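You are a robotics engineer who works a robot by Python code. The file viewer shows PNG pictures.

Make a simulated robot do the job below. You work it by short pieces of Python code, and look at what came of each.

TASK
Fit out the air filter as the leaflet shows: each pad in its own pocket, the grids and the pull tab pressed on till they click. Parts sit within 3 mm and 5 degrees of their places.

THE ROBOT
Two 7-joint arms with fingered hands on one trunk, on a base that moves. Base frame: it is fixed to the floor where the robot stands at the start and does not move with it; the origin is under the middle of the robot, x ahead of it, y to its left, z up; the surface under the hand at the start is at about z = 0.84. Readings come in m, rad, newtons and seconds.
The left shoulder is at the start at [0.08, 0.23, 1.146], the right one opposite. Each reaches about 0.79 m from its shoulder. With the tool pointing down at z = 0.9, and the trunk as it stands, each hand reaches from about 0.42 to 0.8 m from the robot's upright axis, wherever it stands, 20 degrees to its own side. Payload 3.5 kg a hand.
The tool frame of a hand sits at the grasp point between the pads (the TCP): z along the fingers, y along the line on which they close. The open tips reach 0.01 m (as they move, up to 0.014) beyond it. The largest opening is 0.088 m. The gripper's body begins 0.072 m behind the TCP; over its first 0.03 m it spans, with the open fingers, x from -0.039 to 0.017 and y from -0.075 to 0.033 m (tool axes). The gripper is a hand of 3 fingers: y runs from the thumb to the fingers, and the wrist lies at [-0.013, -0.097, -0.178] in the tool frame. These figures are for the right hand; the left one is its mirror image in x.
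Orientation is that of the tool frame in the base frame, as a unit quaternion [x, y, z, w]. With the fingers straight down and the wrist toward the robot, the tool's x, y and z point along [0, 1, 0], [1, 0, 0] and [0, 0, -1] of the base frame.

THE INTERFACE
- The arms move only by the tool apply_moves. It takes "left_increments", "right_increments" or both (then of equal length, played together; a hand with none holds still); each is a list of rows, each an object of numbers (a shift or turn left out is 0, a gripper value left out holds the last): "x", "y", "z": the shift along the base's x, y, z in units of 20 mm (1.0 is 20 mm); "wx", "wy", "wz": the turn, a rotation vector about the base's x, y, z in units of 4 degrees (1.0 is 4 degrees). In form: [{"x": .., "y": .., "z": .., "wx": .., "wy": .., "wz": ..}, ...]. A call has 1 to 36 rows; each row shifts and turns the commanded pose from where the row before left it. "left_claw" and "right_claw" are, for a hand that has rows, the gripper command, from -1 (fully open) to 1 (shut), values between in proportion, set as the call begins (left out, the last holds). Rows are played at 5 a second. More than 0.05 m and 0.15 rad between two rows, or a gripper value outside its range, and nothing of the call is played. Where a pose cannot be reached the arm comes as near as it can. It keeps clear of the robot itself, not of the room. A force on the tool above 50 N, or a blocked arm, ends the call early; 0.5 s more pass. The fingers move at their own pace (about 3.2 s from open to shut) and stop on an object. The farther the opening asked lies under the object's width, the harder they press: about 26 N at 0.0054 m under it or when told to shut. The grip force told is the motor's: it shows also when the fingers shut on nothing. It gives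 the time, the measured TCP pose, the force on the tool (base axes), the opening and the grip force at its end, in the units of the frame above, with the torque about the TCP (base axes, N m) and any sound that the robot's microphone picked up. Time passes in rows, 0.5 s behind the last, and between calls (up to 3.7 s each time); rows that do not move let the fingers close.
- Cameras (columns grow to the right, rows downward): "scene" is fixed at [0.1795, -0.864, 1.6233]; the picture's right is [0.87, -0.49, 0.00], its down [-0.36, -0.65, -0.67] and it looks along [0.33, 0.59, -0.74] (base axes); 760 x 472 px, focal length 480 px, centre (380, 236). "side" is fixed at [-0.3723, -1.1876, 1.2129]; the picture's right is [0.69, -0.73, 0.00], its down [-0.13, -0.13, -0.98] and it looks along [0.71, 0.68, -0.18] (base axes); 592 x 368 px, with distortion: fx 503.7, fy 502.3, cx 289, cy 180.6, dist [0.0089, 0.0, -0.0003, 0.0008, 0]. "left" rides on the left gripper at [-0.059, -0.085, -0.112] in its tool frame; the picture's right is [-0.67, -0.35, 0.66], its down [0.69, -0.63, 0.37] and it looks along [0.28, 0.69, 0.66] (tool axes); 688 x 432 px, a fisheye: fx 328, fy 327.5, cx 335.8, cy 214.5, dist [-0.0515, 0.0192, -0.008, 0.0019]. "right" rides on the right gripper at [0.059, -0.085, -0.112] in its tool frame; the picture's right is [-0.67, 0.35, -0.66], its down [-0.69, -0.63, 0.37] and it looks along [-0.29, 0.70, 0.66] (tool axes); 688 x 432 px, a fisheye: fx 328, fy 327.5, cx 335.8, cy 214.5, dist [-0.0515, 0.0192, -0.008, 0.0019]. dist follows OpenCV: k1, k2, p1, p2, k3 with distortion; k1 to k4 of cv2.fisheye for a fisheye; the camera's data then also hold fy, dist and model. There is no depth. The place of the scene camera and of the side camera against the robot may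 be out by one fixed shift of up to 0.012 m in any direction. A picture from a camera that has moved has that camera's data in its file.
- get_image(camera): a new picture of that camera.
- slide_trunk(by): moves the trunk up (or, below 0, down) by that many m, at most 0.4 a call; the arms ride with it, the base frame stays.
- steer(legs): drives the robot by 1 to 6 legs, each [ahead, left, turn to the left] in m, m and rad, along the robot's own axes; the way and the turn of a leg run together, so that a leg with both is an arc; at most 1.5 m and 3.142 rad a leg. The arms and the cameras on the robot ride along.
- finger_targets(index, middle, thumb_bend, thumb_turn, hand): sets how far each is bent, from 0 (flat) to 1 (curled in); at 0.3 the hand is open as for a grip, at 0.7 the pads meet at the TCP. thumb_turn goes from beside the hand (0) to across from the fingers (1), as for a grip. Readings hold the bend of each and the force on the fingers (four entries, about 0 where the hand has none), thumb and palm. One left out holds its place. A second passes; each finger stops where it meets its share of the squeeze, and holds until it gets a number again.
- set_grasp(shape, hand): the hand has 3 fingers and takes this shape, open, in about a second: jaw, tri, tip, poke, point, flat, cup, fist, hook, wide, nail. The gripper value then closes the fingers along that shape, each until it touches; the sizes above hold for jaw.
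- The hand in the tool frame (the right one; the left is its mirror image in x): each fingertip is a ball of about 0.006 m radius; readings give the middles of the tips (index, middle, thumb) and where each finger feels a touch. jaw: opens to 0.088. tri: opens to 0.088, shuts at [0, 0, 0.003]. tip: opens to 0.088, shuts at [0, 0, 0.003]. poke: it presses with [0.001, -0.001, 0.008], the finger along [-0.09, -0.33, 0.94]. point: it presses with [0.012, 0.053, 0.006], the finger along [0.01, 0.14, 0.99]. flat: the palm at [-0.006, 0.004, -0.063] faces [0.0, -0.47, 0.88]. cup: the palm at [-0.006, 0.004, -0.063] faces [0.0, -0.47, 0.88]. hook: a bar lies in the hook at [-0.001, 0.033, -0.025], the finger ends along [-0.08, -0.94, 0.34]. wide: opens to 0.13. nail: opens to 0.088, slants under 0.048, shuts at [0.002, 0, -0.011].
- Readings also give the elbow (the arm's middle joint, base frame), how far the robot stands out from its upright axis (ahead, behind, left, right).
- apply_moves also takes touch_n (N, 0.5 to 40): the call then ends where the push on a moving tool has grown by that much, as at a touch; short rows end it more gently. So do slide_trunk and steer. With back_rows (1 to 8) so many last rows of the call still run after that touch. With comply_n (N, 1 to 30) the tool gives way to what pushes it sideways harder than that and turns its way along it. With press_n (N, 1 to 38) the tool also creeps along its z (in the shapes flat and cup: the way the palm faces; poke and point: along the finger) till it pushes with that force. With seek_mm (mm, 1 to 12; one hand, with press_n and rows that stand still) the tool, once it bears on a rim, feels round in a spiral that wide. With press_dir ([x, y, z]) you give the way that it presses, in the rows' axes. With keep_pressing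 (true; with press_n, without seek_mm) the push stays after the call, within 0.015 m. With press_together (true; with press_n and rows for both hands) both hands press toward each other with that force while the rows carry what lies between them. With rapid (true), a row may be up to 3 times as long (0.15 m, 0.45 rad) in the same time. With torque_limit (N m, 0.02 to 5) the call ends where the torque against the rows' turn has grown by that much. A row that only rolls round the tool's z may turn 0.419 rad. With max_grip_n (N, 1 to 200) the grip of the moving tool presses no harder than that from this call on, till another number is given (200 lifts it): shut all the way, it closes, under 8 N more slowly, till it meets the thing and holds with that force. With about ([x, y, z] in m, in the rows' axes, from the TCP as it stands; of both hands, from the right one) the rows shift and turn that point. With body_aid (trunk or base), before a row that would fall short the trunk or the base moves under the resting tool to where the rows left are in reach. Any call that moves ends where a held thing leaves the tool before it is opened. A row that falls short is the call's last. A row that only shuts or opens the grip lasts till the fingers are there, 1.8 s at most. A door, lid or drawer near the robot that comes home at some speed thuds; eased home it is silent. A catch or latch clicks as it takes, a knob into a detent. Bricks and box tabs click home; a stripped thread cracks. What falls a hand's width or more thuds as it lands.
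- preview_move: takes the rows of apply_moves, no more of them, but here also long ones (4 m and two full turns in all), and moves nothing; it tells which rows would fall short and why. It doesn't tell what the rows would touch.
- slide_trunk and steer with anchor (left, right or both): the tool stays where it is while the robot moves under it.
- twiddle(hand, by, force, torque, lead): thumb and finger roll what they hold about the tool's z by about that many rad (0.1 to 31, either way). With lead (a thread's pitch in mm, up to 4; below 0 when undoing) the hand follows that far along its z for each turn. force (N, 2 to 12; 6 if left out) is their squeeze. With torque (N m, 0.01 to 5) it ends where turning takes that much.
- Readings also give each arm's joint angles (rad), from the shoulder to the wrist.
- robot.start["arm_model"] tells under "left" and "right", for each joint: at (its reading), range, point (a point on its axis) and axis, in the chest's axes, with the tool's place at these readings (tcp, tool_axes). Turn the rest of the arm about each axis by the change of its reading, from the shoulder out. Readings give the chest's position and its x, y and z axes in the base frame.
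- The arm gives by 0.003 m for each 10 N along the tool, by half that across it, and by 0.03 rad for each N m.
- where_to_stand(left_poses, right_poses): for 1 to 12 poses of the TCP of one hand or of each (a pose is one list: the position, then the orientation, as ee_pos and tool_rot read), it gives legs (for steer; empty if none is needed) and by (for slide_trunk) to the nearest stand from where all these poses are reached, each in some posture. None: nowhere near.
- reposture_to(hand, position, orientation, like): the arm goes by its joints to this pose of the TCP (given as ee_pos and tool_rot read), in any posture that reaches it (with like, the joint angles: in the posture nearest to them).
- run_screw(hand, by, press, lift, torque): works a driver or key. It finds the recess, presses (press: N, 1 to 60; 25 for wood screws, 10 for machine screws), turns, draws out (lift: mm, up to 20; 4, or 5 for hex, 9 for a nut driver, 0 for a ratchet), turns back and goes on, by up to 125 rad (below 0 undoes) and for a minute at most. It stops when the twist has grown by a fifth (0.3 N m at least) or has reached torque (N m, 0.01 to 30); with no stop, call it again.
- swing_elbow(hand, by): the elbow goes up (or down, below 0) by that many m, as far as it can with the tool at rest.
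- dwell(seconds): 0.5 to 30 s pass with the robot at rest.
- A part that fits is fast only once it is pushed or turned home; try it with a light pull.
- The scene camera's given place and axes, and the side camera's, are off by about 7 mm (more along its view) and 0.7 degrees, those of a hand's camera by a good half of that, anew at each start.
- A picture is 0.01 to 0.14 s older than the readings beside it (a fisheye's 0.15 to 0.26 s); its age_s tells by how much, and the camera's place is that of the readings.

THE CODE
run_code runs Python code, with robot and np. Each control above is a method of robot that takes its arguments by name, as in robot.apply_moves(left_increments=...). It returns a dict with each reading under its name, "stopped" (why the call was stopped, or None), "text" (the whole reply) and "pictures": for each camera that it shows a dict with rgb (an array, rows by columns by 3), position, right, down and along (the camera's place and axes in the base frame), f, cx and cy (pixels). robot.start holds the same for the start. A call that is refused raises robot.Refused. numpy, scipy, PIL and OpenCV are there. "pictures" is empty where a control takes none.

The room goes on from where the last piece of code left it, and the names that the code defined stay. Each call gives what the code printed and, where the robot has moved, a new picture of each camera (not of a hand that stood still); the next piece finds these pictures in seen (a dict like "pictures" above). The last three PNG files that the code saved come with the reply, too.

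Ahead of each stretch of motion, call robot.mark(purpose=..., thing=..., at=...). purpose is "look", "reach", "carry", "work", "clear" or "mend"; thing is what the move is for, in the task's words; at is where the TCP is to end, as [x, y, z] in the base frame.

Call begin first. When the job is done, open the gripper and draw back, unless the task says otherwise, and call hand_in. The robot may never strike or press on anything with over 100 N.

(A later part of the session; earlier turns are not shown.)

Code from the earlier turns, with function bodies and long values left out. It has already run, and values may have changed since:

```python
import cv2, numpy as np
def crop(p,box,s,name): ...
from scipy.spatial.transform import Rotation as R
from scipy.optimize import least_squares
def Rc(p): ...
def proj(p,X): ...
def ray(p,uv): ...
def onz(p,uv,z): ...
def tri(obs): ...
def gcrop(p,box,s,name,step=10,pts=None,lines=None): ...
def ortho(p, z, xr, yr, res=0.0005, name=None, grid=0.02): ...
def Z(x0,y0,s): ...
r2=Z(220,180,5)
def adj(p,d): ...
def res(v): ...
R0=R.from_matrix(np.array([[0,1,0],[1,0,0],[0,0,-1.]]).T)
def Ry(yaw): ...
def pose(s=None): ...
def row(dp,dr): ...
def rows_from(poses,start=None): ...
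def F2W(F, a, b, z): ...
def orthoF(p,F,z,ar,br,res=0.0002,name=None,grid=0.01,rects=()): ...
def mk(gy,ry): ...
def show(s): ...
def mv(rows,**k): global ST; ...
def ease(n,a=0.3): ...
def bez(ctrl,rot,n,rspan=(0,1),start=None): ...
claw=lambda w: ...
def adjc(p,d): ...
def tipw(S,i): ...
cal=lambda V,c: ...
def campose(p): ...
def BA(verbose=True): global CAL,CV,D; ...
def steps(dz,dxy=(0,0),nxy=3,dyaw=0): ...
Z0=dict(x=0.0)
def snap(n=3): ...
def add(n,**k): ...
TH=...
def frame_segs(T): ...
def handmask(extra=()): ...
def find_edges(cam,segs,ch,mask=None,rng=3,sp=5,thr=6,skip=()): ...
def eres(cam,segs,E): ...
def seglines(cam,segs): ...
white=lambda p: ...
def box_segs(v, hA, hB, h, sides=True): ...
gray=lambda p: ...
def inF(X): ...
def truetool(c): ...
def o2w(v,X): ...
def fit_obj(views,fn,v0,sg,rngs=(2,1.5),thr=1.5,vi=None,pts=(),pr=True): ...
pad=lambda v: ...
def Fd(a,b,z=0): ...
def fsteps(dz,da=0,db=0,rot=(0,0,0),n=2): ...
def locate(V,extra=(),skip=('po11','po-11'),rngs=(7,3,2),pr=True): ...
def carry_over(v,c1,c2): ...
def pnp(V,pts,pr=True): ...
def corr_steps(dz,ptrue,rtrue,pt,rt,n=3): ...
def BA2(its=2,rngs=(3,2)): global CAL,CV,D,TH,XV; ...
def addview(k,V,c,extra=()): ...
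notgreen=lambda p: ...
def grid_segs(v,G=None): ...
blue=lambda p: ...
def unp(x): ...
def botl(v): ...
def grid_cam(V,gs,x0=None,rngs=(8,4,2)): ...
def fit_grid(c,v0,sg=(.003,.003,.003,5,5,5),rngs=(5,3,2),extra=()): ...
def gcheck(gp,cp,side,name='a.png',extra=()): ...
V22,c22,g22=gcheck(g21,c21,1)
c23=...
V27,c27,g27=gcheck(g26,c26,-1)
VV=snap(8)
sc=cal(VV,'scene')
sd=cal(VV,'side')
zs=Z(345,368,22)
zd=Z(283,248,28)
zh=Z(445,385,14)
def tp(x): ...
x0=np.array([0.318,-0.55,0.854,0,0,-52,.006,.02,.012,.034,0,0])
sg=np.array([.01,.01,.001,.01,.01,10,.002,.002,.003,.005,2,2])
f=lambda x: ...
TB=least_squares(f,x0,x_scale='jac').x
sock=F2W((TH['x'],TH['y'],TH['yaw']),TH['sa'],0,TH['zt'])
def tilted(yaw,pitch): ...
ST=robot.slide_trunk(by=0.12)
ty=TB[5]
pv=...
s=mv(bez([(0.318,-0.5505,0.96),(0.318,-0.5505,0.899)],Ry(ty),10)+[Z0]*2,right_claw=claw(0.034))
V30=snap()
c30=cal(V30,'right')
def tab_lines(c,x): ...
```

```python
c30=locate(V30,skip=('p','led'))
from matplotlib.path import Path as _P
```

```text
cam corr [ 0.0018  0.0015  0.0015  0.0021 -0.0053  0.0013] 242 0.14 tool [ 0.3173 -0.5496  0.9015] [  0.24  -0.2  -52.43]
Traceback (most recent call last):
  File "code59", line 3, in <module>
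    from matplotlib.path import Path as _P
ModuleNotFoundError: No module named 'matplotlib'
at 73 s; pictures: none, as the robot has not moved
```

```python
from scipy.spatial import ConvexHull
def orange(p):
    a=p['rgb'].astype(float);return (a[...,0]-a[...,2])/(a[...,0]+20)
def contour(p,box,level,excl=(),dark=True):
    x0,y0,x1,y1=box;s=8
    o=cv2.resize(orange(p)[y0:y1,x0:x1],None,fx=s,fy=s,interpolation=cv2.INTER_CUBIC)
    cs,_=cv2.findContours((o>level).astype(np.uint8),cv2.RETR_EXTERNAL,cv2.CHAIN_APPROX_NONE)
    c=max(cs,key=cv2.contourArea)[::10,0,:].astype(float);c=(c+.5)/s-.5+[x0,y0]
    keep=(c[:,1]<p['rgb'].shape[0]-1.5)
    for e in excl: keep&=np.array([cv2.pointPolygonTest(np.array(e,np.float32),(float(u),float(v)),False)<0 for u,v in c])
    return c[keep]
def rbox_hull(cam,v,hA,hB,z0,z1,r):
    C=o2w(v,[(a*(hA-r),b*(hB-r),z) for a in(1,-1) for b in(1,-1) for z in(z0+r,z1-r)])
    d=C-cam['position'];d/=np.linalg.norm(d,axis=1)[:,None];e1=np.cross(d,[0,0,1.]);e1/=np.linalg.norm(e1,axis=1)[:,None];e2=np.cross(d,e1)
    t=np.linspace(0,2*np.pi,32,endpoint=False)
    X=(C[:,None]+r*(np.cos(t)[None,:,None]*e1[:,None]+np.sin(t)[None,:,None]*e2[:,None])).reshape(-1,3)
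    uv=proj(cam,X);h=ConvexHull(uv);return h.equations,uv[np.r_[h.vertices,h.vertices[0]]]
def tab_hulls(cam,v,S):
    tA,tB,h1,H,fA,fB,r1,r2_=S
    return rbox_hull(cam,v,tA,tB,0,h1,abs(r1)),rbox_hull(cam,v,fA,fB,h1-0.003,H,abs(r2_))
def sil_res(cam,v,S,pts):
    return np.min([(pts@e[:,:2].T+e[:,2]).max(1) for e,_ in tab_hulls(cam,v,S)],0)
print(orange(c30)[[262,280,290,300,250,300],[279,295,260,245,250,330]])
k30=contour(c30,(225,245,335,330),0.43,excl=[[(280,325),(280,310),(290,300),(318,300),(322,325)]])
k23=contour(c23,(450,390,515,432),0.45)
sc=cal(VV,'scene');ksc=contour(sc,(345,368,381,410),0.36)
x0=np.r_[TB[:3],0,0,TB[5],.006,.02,.012,.032,.0055,.016,.0008,.002,0,0,0,0,0];x0[2]=0.8542
sg=np.r_[.003,.003,.0004,.01,.01,3,.0005,.0005,.002,.002,.001,.002,.0003,.0007,2,2,.4,.4,.4]
def f(x):
    return np.concatenate([(sil_res(c30,x,x[6:14],k30)-x[16])/.5,(sil_res(c23,x,x[6:14],k23-x[14:16])-x[17])/.5,(sil_res(sc,x,x[6:14],ksc)-x[18])/.5,(x-x0)/sg])
so=least_squares(f,x0,loss='soft_l1',x_scale='jac');xt=so.x;print(xt,np.sqrt(np.diag(np.linalg.inv(so.jac.T@so.jac))))
TS=xt[6:14];t30=xt[:6]
p,r=truetool(c30);print(r.inv().apply(t30[:3]-p))
gcrop(c30,(220,240,340,340),9,'a.png',10,pts=k30,lines=[h for _,h in tab_hulls(c30,t30,TS)])
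gcrop(c23,(445,385,525,432),12,'b.png',10,pts=k23,lines=[h+xt[14:16] for _,h in tab_hulls(c23,t30,TS)])
```

```text
[0.5275 0.6926 0.6235 0.2174 0.2442 0.2727]
[  0.3184  -0.5484   0.8542   0.0004  -0.0004 -52.2312   0.0059   0.02     0.0111   0.0319   0.0068   0.0173   0.001    0.0051  -0.5295   1.083    0.5136
   0.1672   0.4335] [0.0001 0.0001 0.0003 0.01   0.01   0.2258 0.0002 0.0002 0.0005 0.0004 0.0003 0.0003 0.0003 0.0005 0.2059 0.142  0.3812 0.2205 0.1475]
[ 0.0013 -0.0004  0.0473]
at 73 s; pictures: a.png, b.png
```

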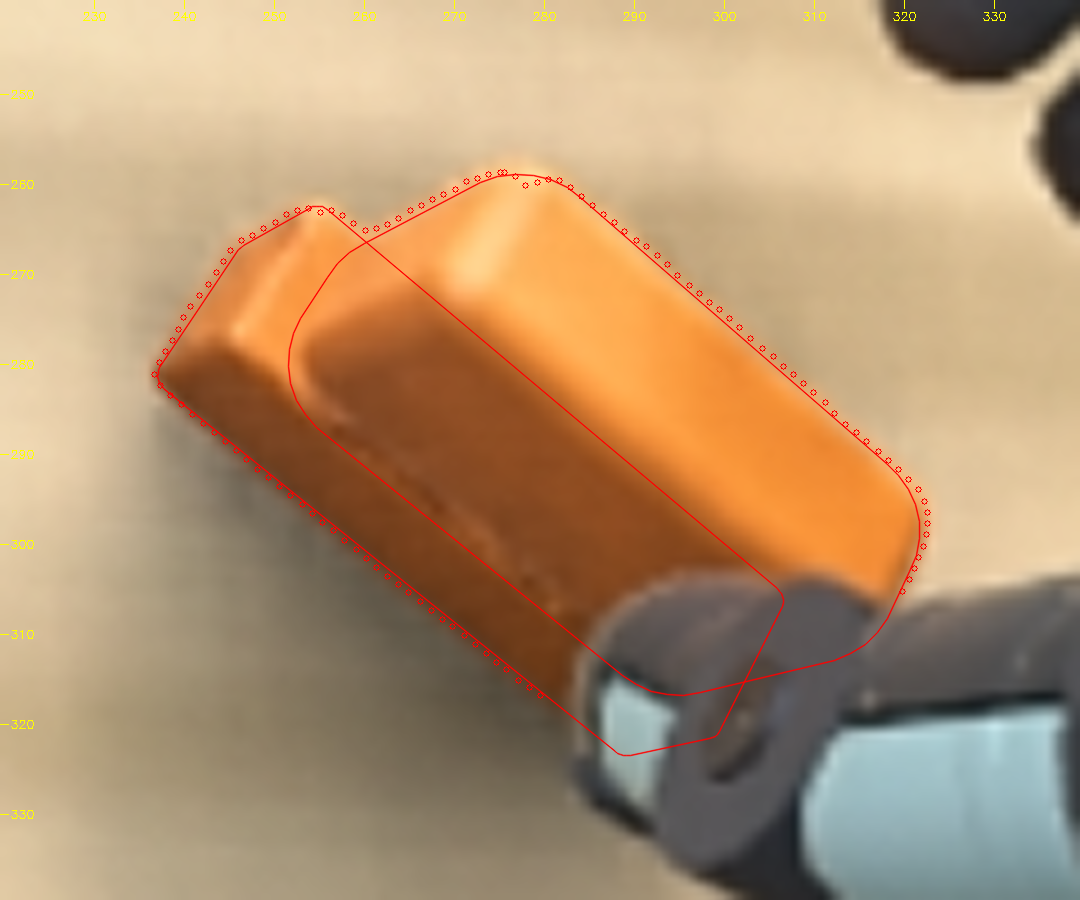

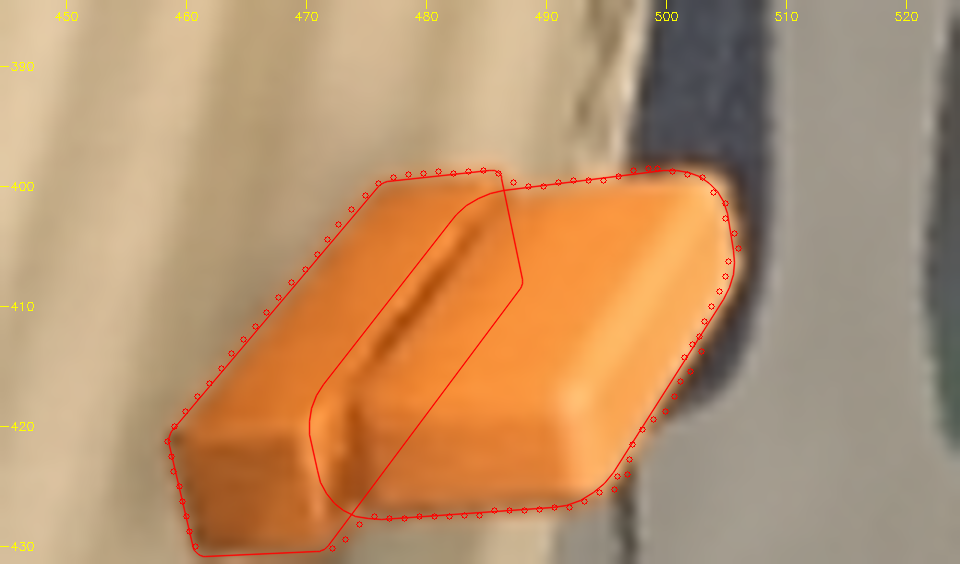

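```python
pt=t30[:3]+Ry(t30[5]).apply([0.001,0.0003,0]);pt[2]=0.880
s=mv(corr_steps([4.5,4.5,4.5,4,2.5,1.5],p,r,pt,Ry(t30[5])),touch_n=3)
assert s['stopped'] is None
s=mv([Z0]*5,right_claw=1,max_grip_n=22)
V31=snap();c31=locate(V31,skip=('p','led'))
gcrop(c31,(230,210,380,350),8,'a.png',10,lines=[h for _,h in tab_hulls(c31,t30,TS)])
sd=cal(V31,'side');gcrop(sd,(275,235,330,285),16,'b.png',10,lines=[h for _,h in tab_hulls(sd,t30,TS)])
```

```text
t 74.5 pos [ 0.3203 -0.5492  0.8795] rpy [ -0.15  -0.07 -52.08] F [-0.8, -0.3, -0.4] T [-0.01, 0.0, 0.02] w 0.0346 gf 0.1 stopped None
  tips [[0.0051, 0.0231, 0.002], [-0.0094, 0.0224, 0.0031], [0.0, -0.0238, 0.0015]] ff [0.0, 0.0, 0.0, 0.0, 0.0, 0.1]
  > right joints allow a turn about the tool's z of: [0.873, -0.873]
t 76.9 pos [ 0.3203 -0.5493  0.8797] rpy [ -0.15  -0.07 -52.08] F [0.5, -0.8, -0.3] T [0.0, 0.01, 0.0] w 0.005 gf 22.1 stopped None
  tips [[0.0049, 0.0062, 0.0024], [-0.0108, 0.0064, 0.0034], [0.0007, -0.012, 0.0021]] ff [13.4, 7.3, 0.1, 0.0, 20.6, 0.0]
  > right joints allow a turn about the tool's z of: [0.873, -0.873]
cam corr [ 0.0026  0.0022  0.0024  0.0009 -0.0012 -0.0011] 249 0.17 tool [ 0.3201 -0.5475  0.8805] [ -0.09  -0.06 -52.09]
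at 77 s; pictures: scene, right, side, a.png, b.png
```

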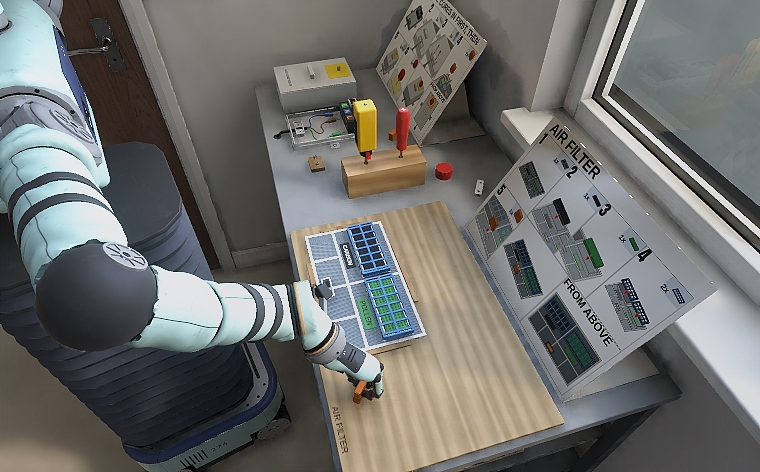

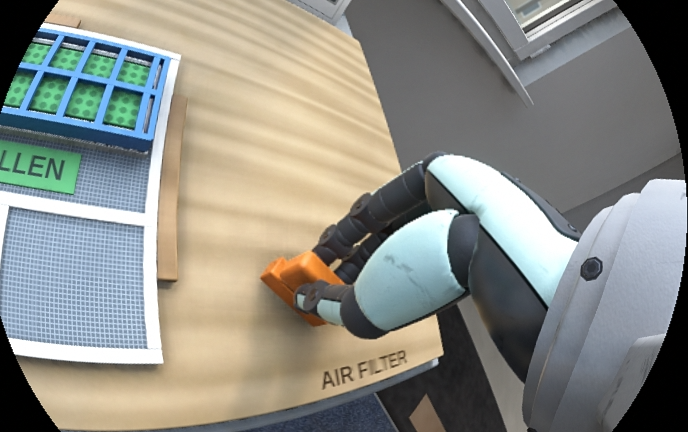

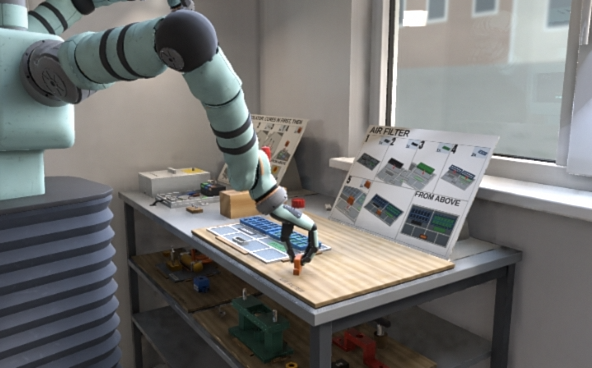

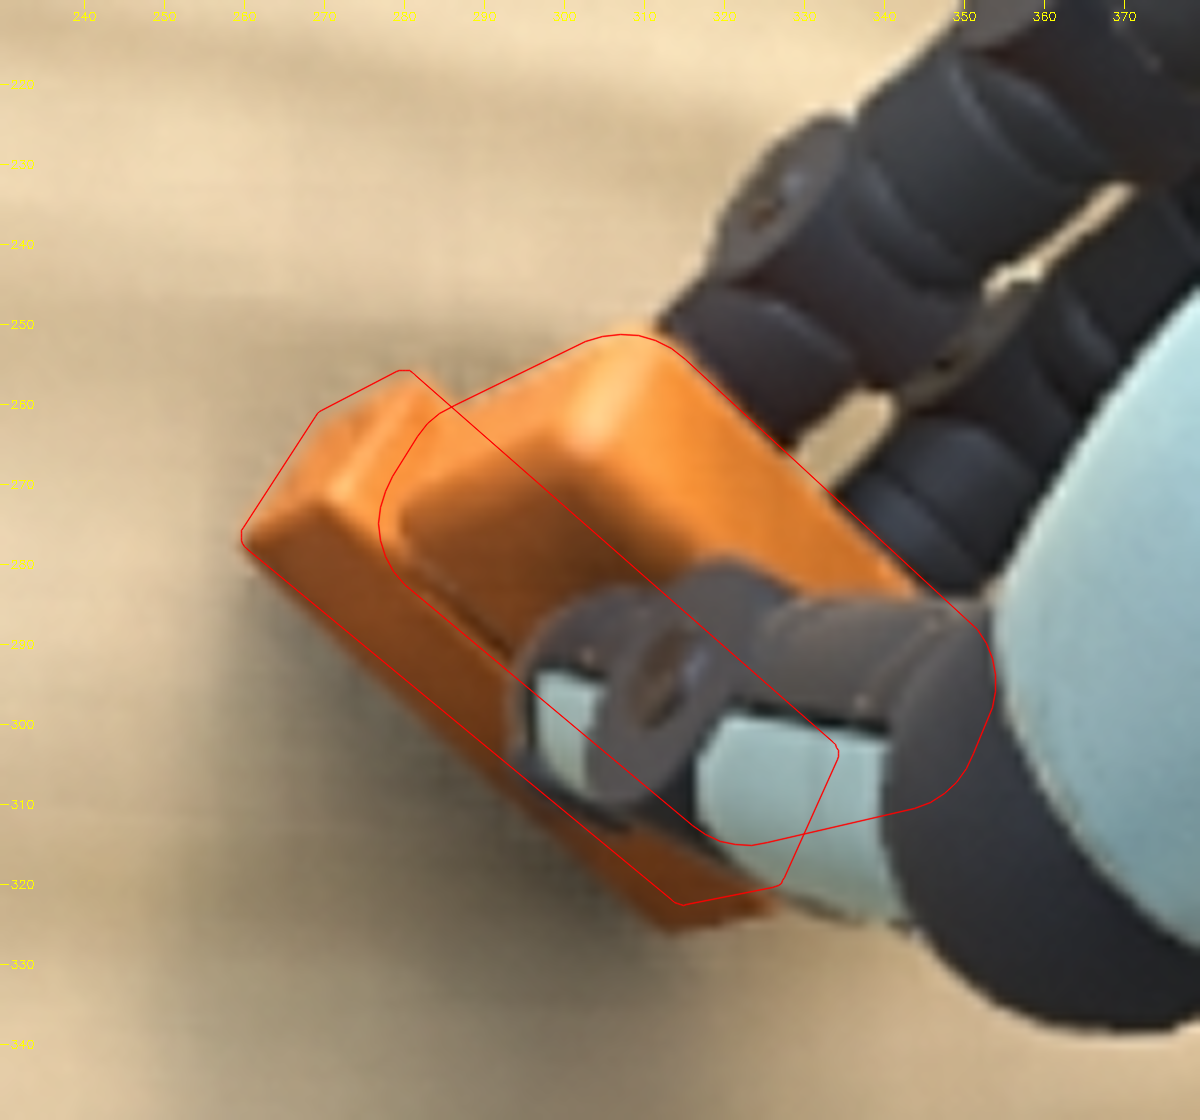

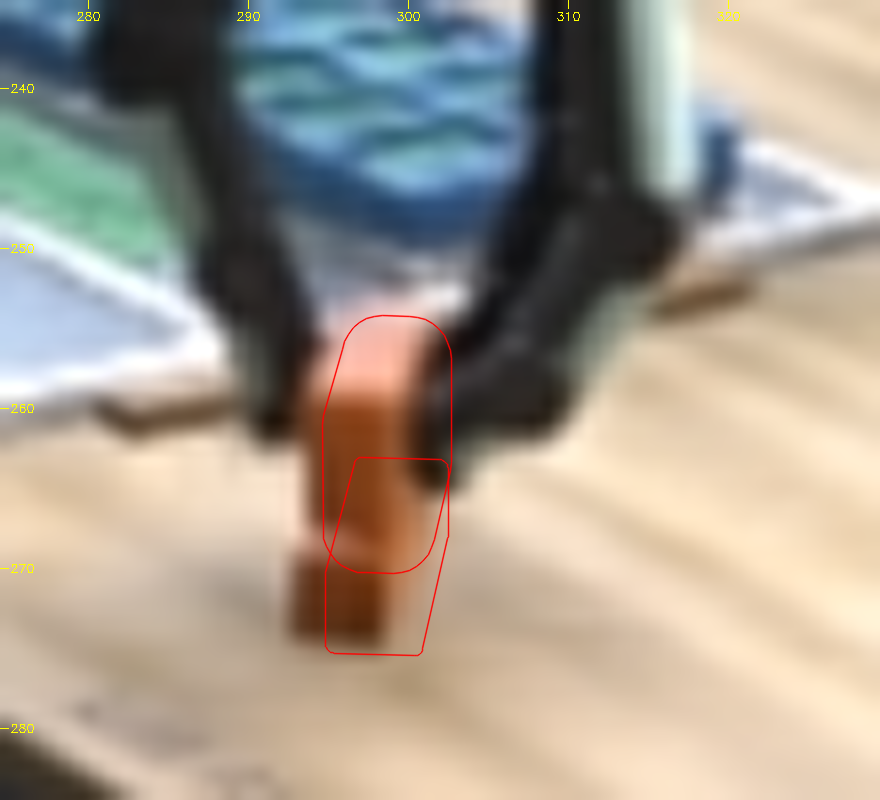

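```python
THUMB=[(290,292),(298,281),(312,279),(320,276),(331,281),(346,281),(360,283),(360,330),(328,326),(318,320),(305,315),(298,312),(290,305)]
def fit_tab(c,v0,sg,pts=(),level=0.43,excl=(),k=None):
    if k is None:k=contour(c,(245,235,360,340),level,excl=[THUMB]+list(excl))
    v0=np.array(v0,float)
    f=lambda x:np.concatenate([(sil_res(c,x,TS,k)-x[6])/.7,(x[:6]-v0)/np.array(sg),[(x[6]-.5)/.2]]+[(proj(cc,o2w(x,X))[0]-uv)/s_ for cc,X,uv,s_ in pts])
    so=least_squares(f,np.r_[v0,.5],loss='soft_l1',x_scale='jac');x=so.x;p,r=truetool(c)
    print('tab',x,'sd',np.sqrt(np.diag(np.linalg.inv(so.jac.T@so.jac))),'in tool',r.inv().apply(x[:3]-p),[np.round(proj(cc,o2w(x,X))[0]-uv,1).tolist() for cc,X,uv,s_ in pts])
    return x[:6],k
zd=Z(275,235,16);off=np.array([0.45,0.0])
t31,k31=fit_tab(c31,t30,[.003,.003,.001,5,5,8],pts=[(sd,(-.006,-.02,0),zd(287,642)+off,.3),(sd,(.006,-.02,0),zd(385,645)+off,.3),(sd,(0,-.016,.031),zd(346,392)+off,.4)])
gcrop(c31,(230,210,380,350),8,'a.png',10,pts=k31,lines=[h for _,h in tab_hulls(c31,t31,TS)])
gcrop(sd,(275,235,330,285),16,'b.png',10,lines=[h-off for _,h in tab_hulls(sd,t31,TS)])
sc=cal(V31,'scene');gcrop(sc,(340,365,390,412),18,'c.png',10,lines=[h for _,h in tab_hulls(sc,t31,TS)])
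```

```text
tab [  0.3172  -0.5468   0.8553   0.1091   2.298  -55.2654   0.2839] sd [0.0001 0.0003 0.0004 0.3809 0.5755 0.3334 0.1696] in tool [-0.0018 -0.0024  0.0251] [[0.3, 0.0], [0.3, 0.4], [0.6, 0.1]]
at 77 s; pictures: a.png, b.png, c.png
```

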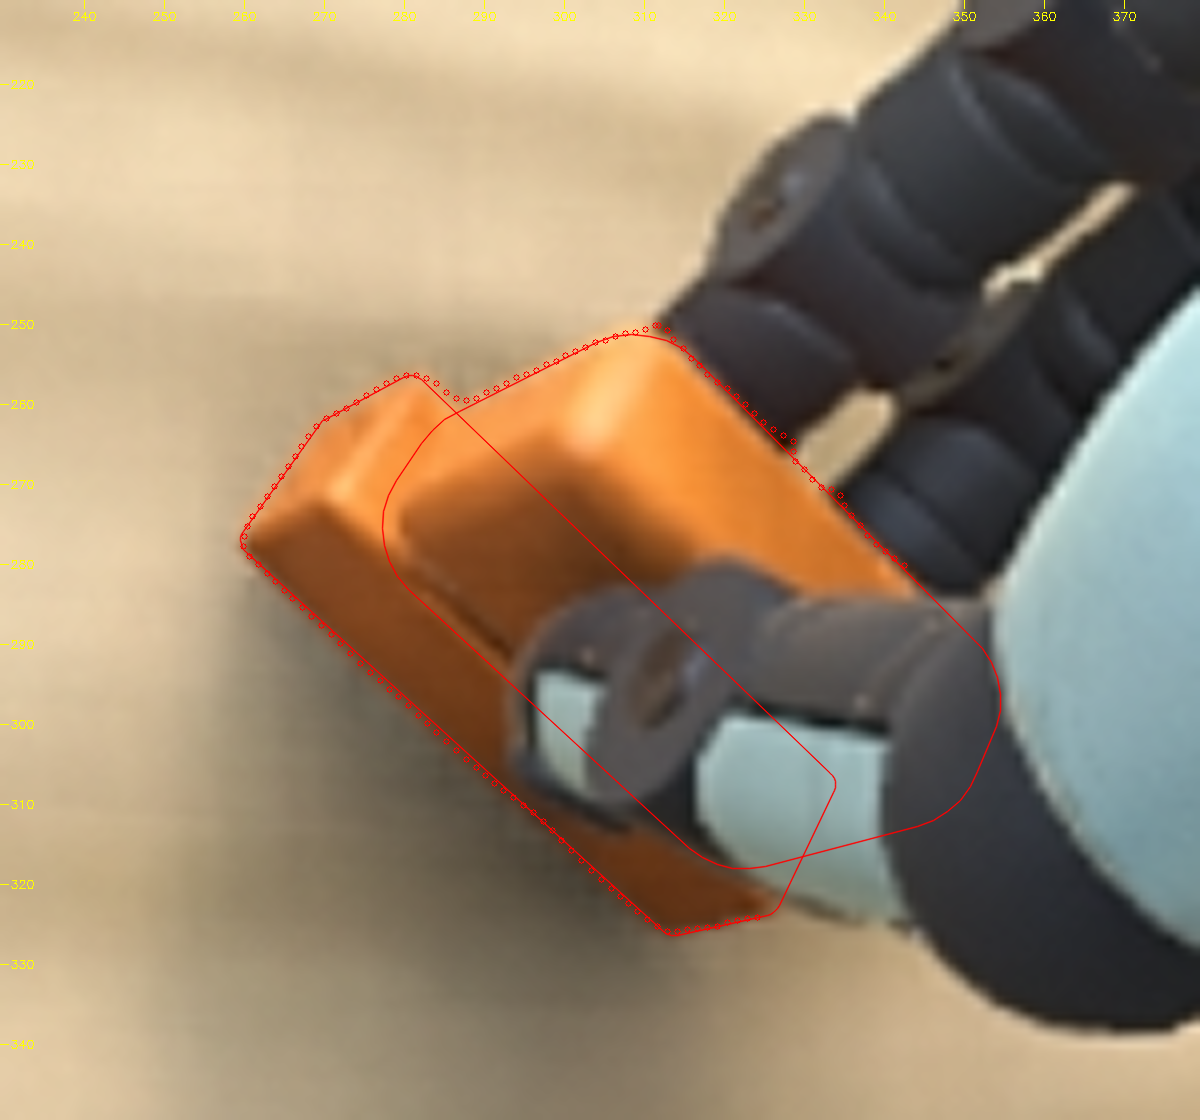

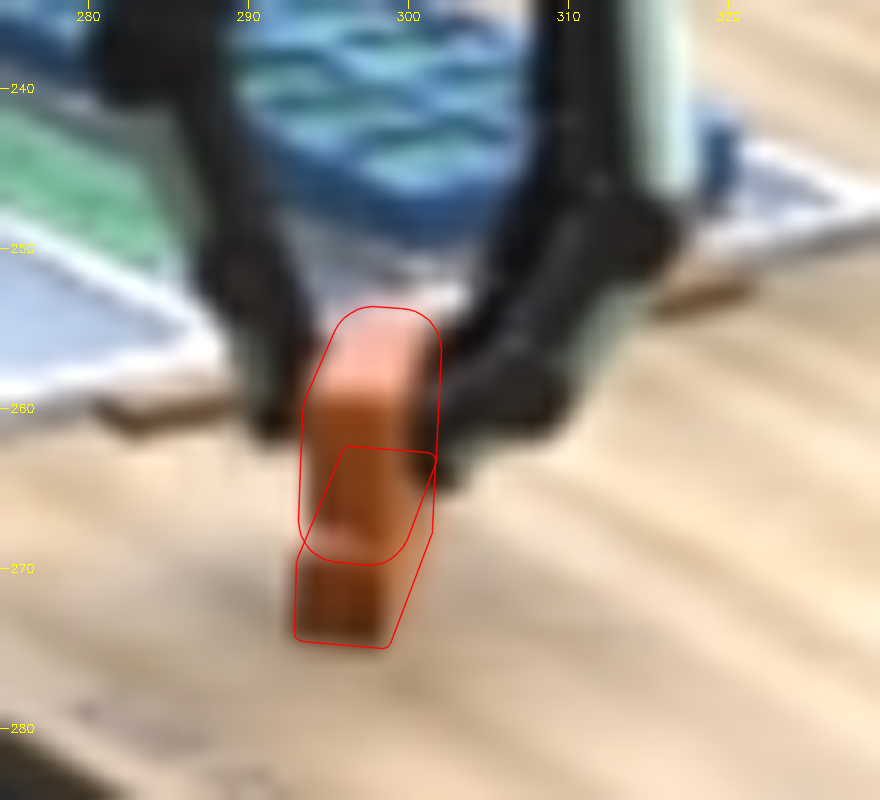

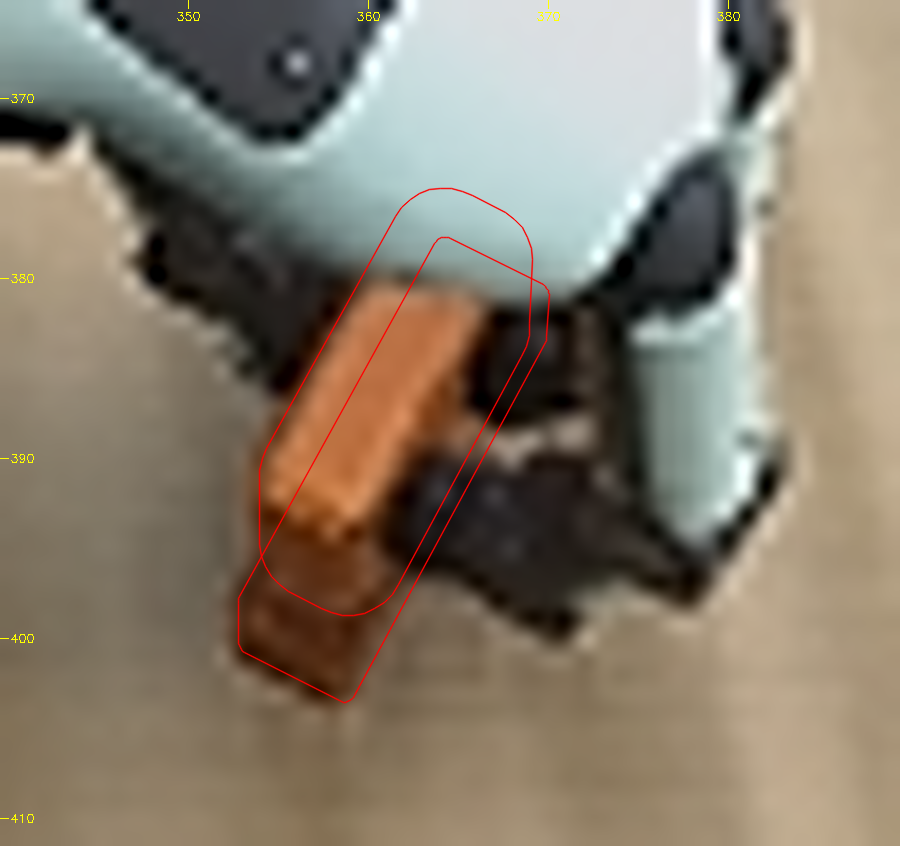

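```python
def Ro(v): return R.from_euler('z',v[5],degrees=True)*R.from_euler('xy',v[3:5],degrees=True)
def delta(v,c,vt):
    p,r=truetool(c);M=Ro(vt)*Ro(v).inv();return (np.array(vt[:3])+M.apply(p-v[:3]))-p,M
vt=np.r_[sock[:2],TH['zs']+0.0055,0,0,TH['yaw']]
dp,M=delta(t31,c31,vt);p,r=pose();e=p+dp+[0.001,0.001,0];print(e)
rows=bez([(p[0],p[1],0.935),(e[0],e[1],0.935),e],M*r,12,rspan=(0.08,0.92))+[Z0]*2
pv=robot.preview_move(right_increments=rows);print(pv['text'])
TABM=[(255,277),(268,256),(310,245),(360,285),(335,330),(310,331)]
if 'short' not in pv['text']:
    robot.mark(purpose='carry',thing='pull tab',at=[float(e[0]),float(e[1]),0.885])
    s=mv(rows);print(s['right_joint angles'])
    V32=snap(5);c32=locate(V32,[TABM],skip=('p','led'))
    t32=carry_over(t31,c31,c32);print(t32,1000*(inF(t32)-[TH['sa'],0,TH['zs']]))
    gcrop(c32,(220,210,380,360),7.5,'a.png',10,lines=[h for _,h in tab_hulls(c32,t32,TS)]+seglines(c32,frame_segs(TH)))
    sd=cal(V32,'side');gcrop(sd,(218,205,268,252),18,'b.png',10,lines=[h for _,h in tab_hulls(sd,t32,TS)])
    sc=cal(V32,'scene');gcrop(sc,(300,255,355,305),16,'c.png',10,lines=[h for _,h in tab_hulls(sc,t32,TS)])
```

```text
[ 0.3586 -0.3287  0.8961]
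every row is in reach
right fingertips at the last pose, as now bent (base frame): [[0.364, -0.325, 0.892], [0.362, -0.341, 0.893], [0.346, -0.326, 0.893]]
t 79.8 pos [ 0.357  -0.3287  0.8958] rpy [-0.5  -1.83 -9.65] F [0.3, 0.6, -0.9] T [0.01, 0.01, 0.02] w 0.005 gf 21.6 stopped None
  tips [[0.0049, 0.0062, 0.0024], [-0.0096, 0.0055, 0.0033], [-0.0004, -0.0125, 0.0017]] ff [12.7, 8.3, 0.0, 0.1, 20.9, 0.1]
  > right joints allow a turn about the tool's z of: [0.873, -0.873]
[0.677, 1.501, -1.34, 2.318, 0.539, -1.199, 2.049]
cam corr [ 0.0024  0.      0.002   0.0052  0.014  -0.003 ] 422 0.34 tool [ 0.3565 -0.3283  0.8977] [-0.37 -1.2  -9.83]
[  0.3542  -0.3299   0.8726  -0.114    1.1479 -13.0133] [-1.421  -0.5566  6.3386]
at 80 s; pictures: scene, right, side, a.png, b.png, c.png
```

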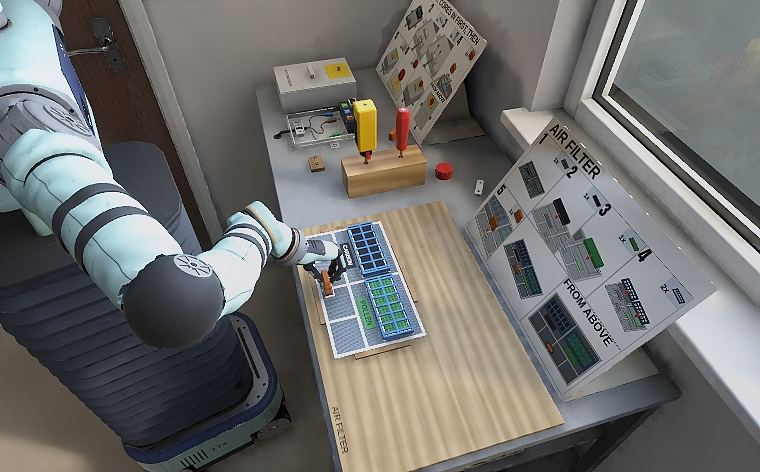

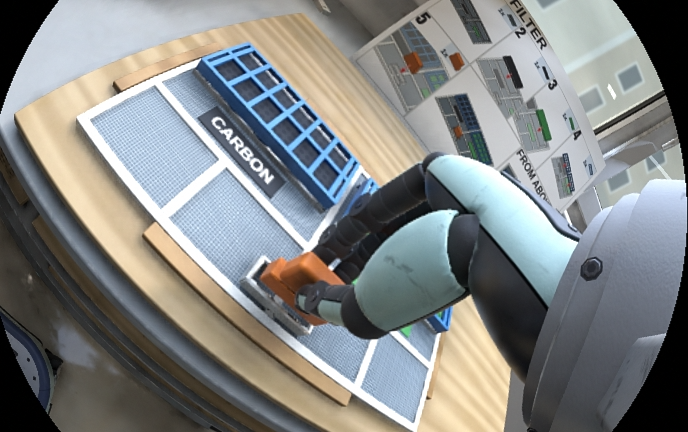

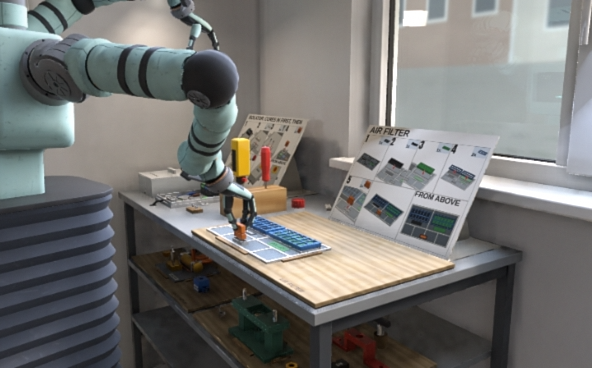

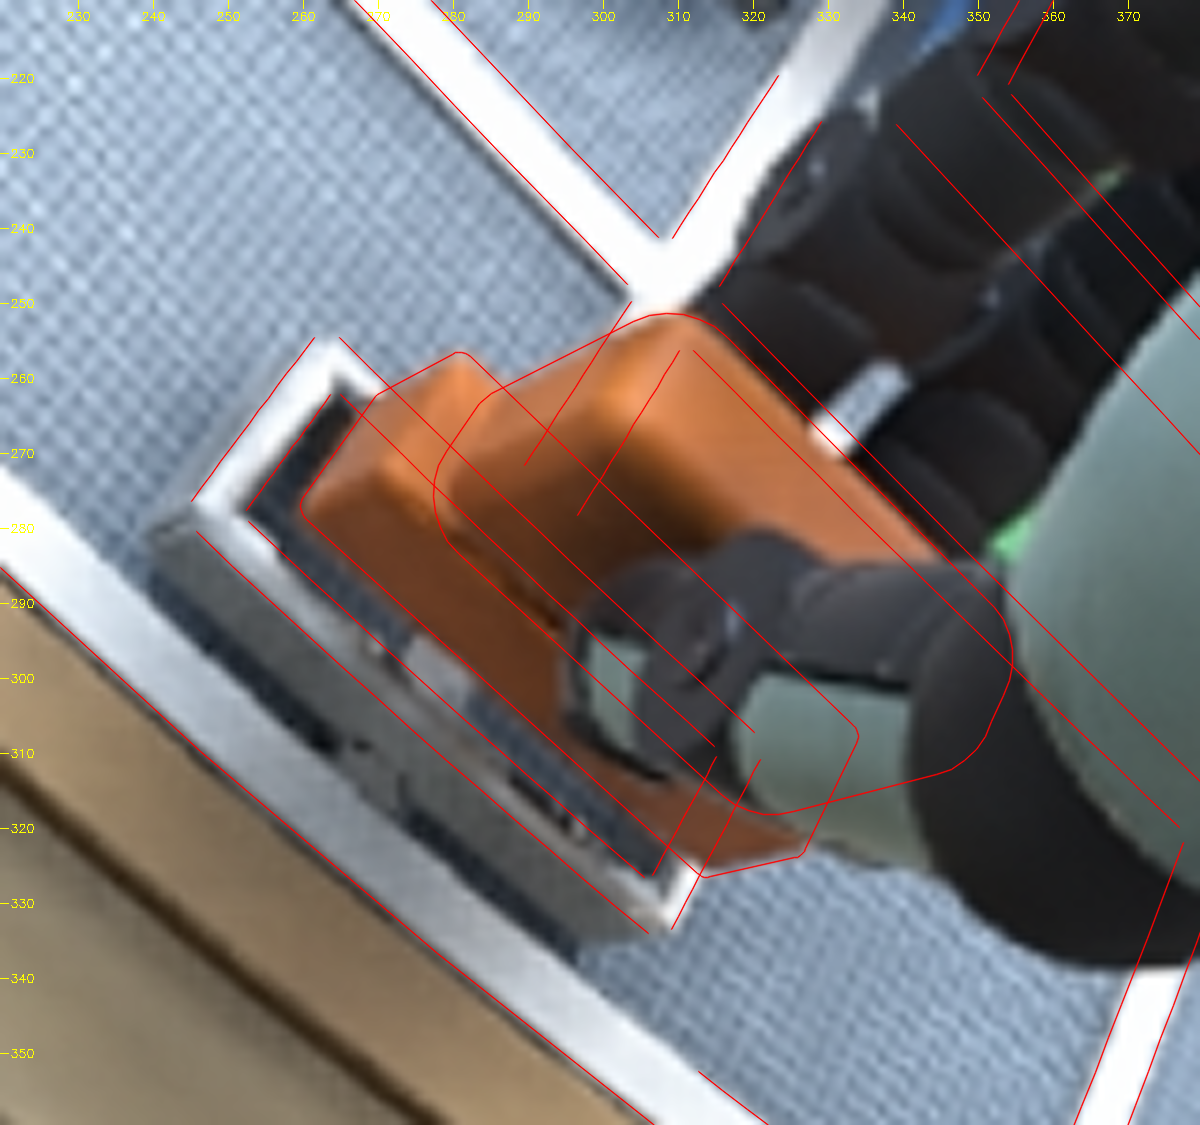

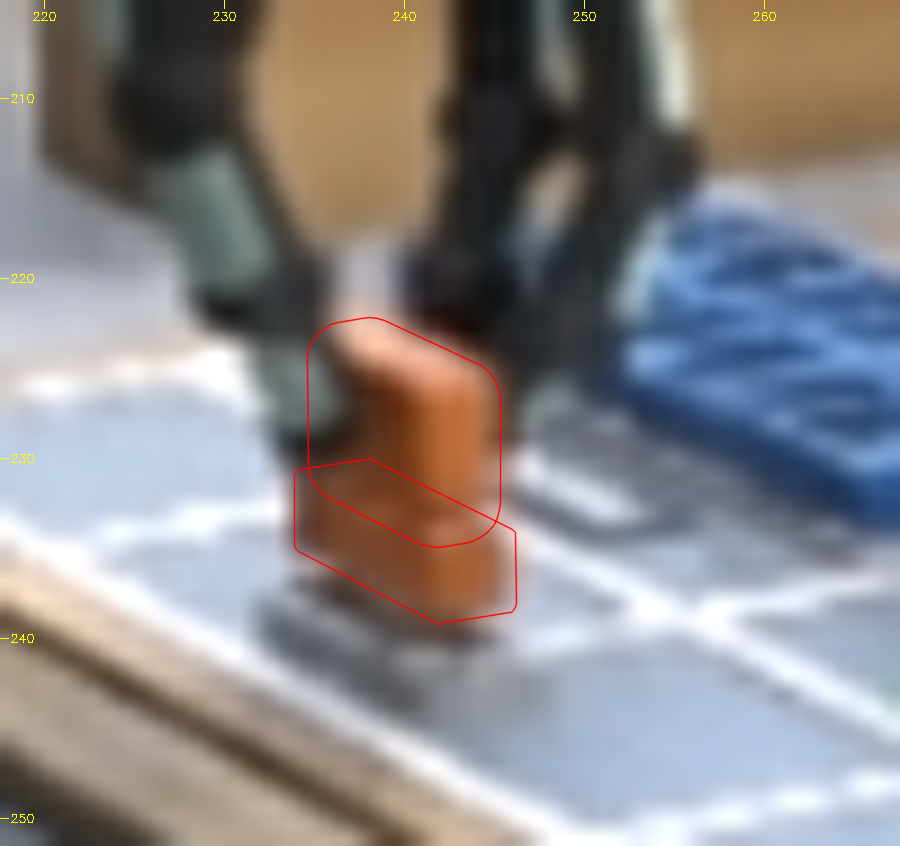

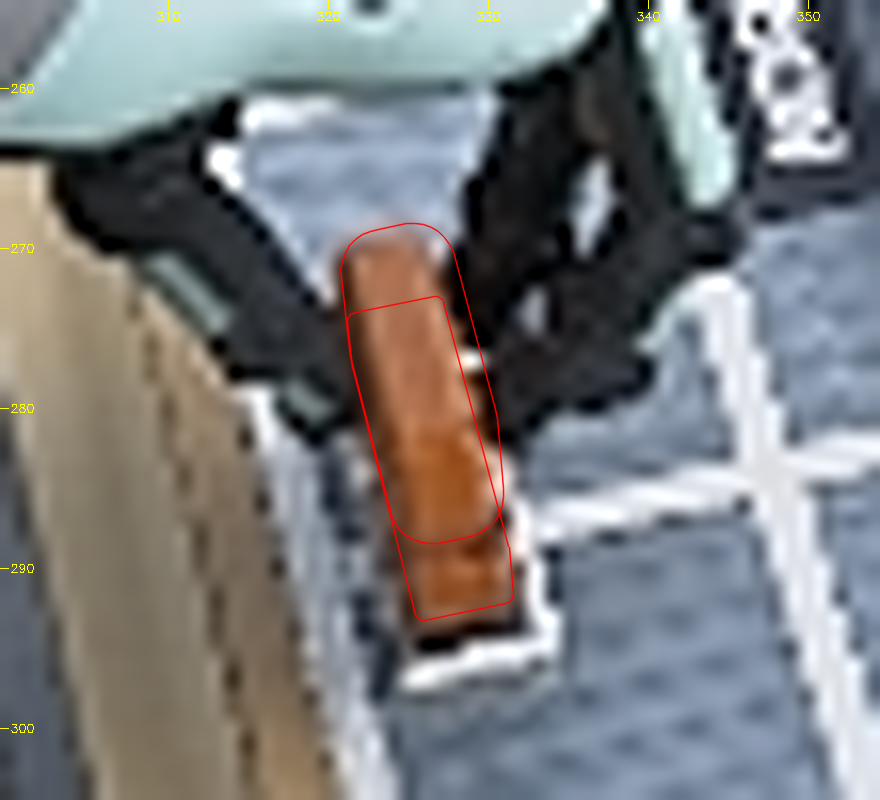

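```python
def gridmasks(c):
    out=[]
    for g in(g22,g27):
        X=[(a*0.031,b,z) for a in(1,-1) for b in np.linspace(-.07,.07,8) for z in(0.001,-0.011)]
        uv=proj(c,o2w(g,X));out.append([tuple(u) for u in uv[ConvexHull(uv).vertices].astype(int)])
    return out
c32=locate(V32,[TABM]+gridmasks(c32),skip=('p','led'),rngs=(7,5,3,2,2))
sgm=frame_segs(TH);E=find_edges(c32,sgm,white(c32),handmask([TABM]+gridmasks(c32)),2,skip=('p','led'));rr=eres(c32,sgm,E)
for i in np.unique(E[:,0]).astype(int):
    m=E[:,0]==i;print(i,sgm[3][i],m.sum(),E[m,2:4].mean(0).round(),np.round(np.median(rr[m]),2))
t32=carry_over(t31,c31,c32);print(t32,1000*(inF(t32)-[TH['sa'],0,TH['zs']]))
gcrop(c32,(60,30,470,432),3,'a.png',20,lines=seglines(c32,sgm))
```

```text
cam corr [ 0.0003  0.0005  0.0001  0.0018 -0.0019 -0.0026] 333 0.13 tool [ 0.3561 -0.3282  0.8973] [-0.41 -2.13 -9.8 ]
1 rim 21 [138.  85.] -0.03
2 rimi 14 [123. 100.] 0.06
3 rimi 4 [174.  76.] -0.19
5 rib 42 [232. 161.] 0.12
6 rib 21 [263. 207.] 0.06
7 rimi 14 [194. 245.] -0.19
8 rib 19 [186. 121.] 0.08
9 rimi 22 [122. 163.] -0.19
10 rib 14 [191. 182.] 0.27
15 rib 14 [199. 190.] 0.28
21 rib 2 [311. 237.] 0.33
25 so 5 [254. 265.] -0.02
27 rim 65 [240. 290.] -0.09
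28 rim 16 [430. 379.] 0.1
29 rimi 10 [421. 395.] 0.15
30 rimi 4 [433. 349.] 0.15
32 rib 7 [419. 353.] -0.09
34 rimi 4 [344. 377.] -0.08
35 rib 7 [416. 357.] -0.06
36 rimi 12 [388. 407.] -0.02
37 rib 3 [358. 373.] 0.21
42 rib 5 [365. 373.] 0.12
50 so 8 [262. 295.] 0.03
[  0.3543  -0.33     0.8721  -0.1      0.2176 -12.9905] [-1.3549 -0.5562  5.8767]
at 80 s; pictures: a.png
```

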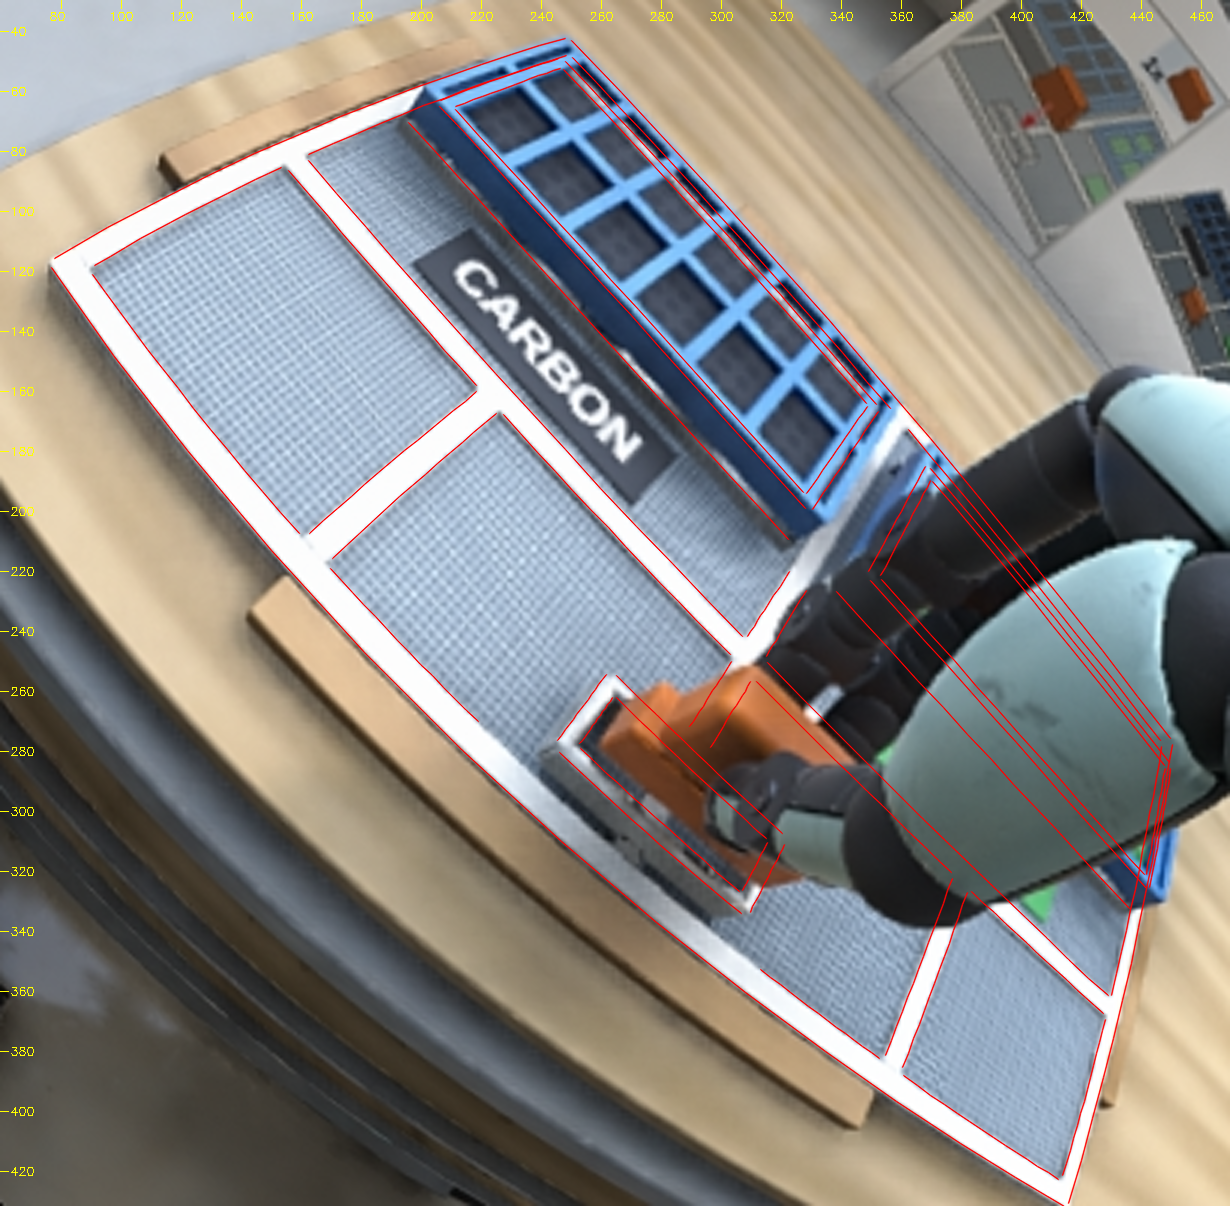

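```python
def tcheck(cp):
    V=snap(4);c=locate(V,[TABM]+gridmasks(cal(V,'right')),skip=('p','led'),rngs=(7,5,3,2,2))
    t=carry_over(t31,c31,c);print('rigid',1000*(inF(t)-[TH['sa'],0,TH['zs']]),t[3:5],round(t[5]-TH['yaw'],2))
    gcrop(c,(220,210,380,360),7,'a.png',10,lines=[h for _,h in tab_hulls(c,t,TS)])
    sd=cal(V,'side');gcrop(sd,(218,205,268,252),16,'b.png',10,lines=[h-off for _,h in tab_hulls(sd,t,TS)])
    return V,c,t
s=mv(fsteps([-2.2,-2.0],1.4,0.5,(0,0,0.2))+[Z0]*2,touch_n=3)
V33,c33,t33=tcheck(c32)
```

```text
t 81.1 pos [ 0.3579 -0.328   0.8912] rpy [-0.56 -2.08 -9.32] F [0.5, 0.1, 0.1] T [0.0, 0.01, -0.02] w 0.005 gf 22.0 stopped None
  tips [[0.0049, 0.0062, 0.0024], [-0.0096, 0.0055, 0.0033], [-0.0004, -0.0125, 0.0017]] ff [12.7, 8.3, 0.1, 0.0, 21.0, 0.0]
  > right joints allow a turn about the tool's z of: [0.873, -0.873]
cam corr [-0.0007 -0.0001  0.0001  0.0036 -0.0026 -0.0007] 331 0.14 tool [ 0.3572 -0.3289  0.8934] [-0.36 -2.3  -9.52]
rigid [-0.037  -0.924   1.9517] [-0.0413  0.0511] 0.04
at 81 s; pictures: scene, right, side, a.png, b.png
```

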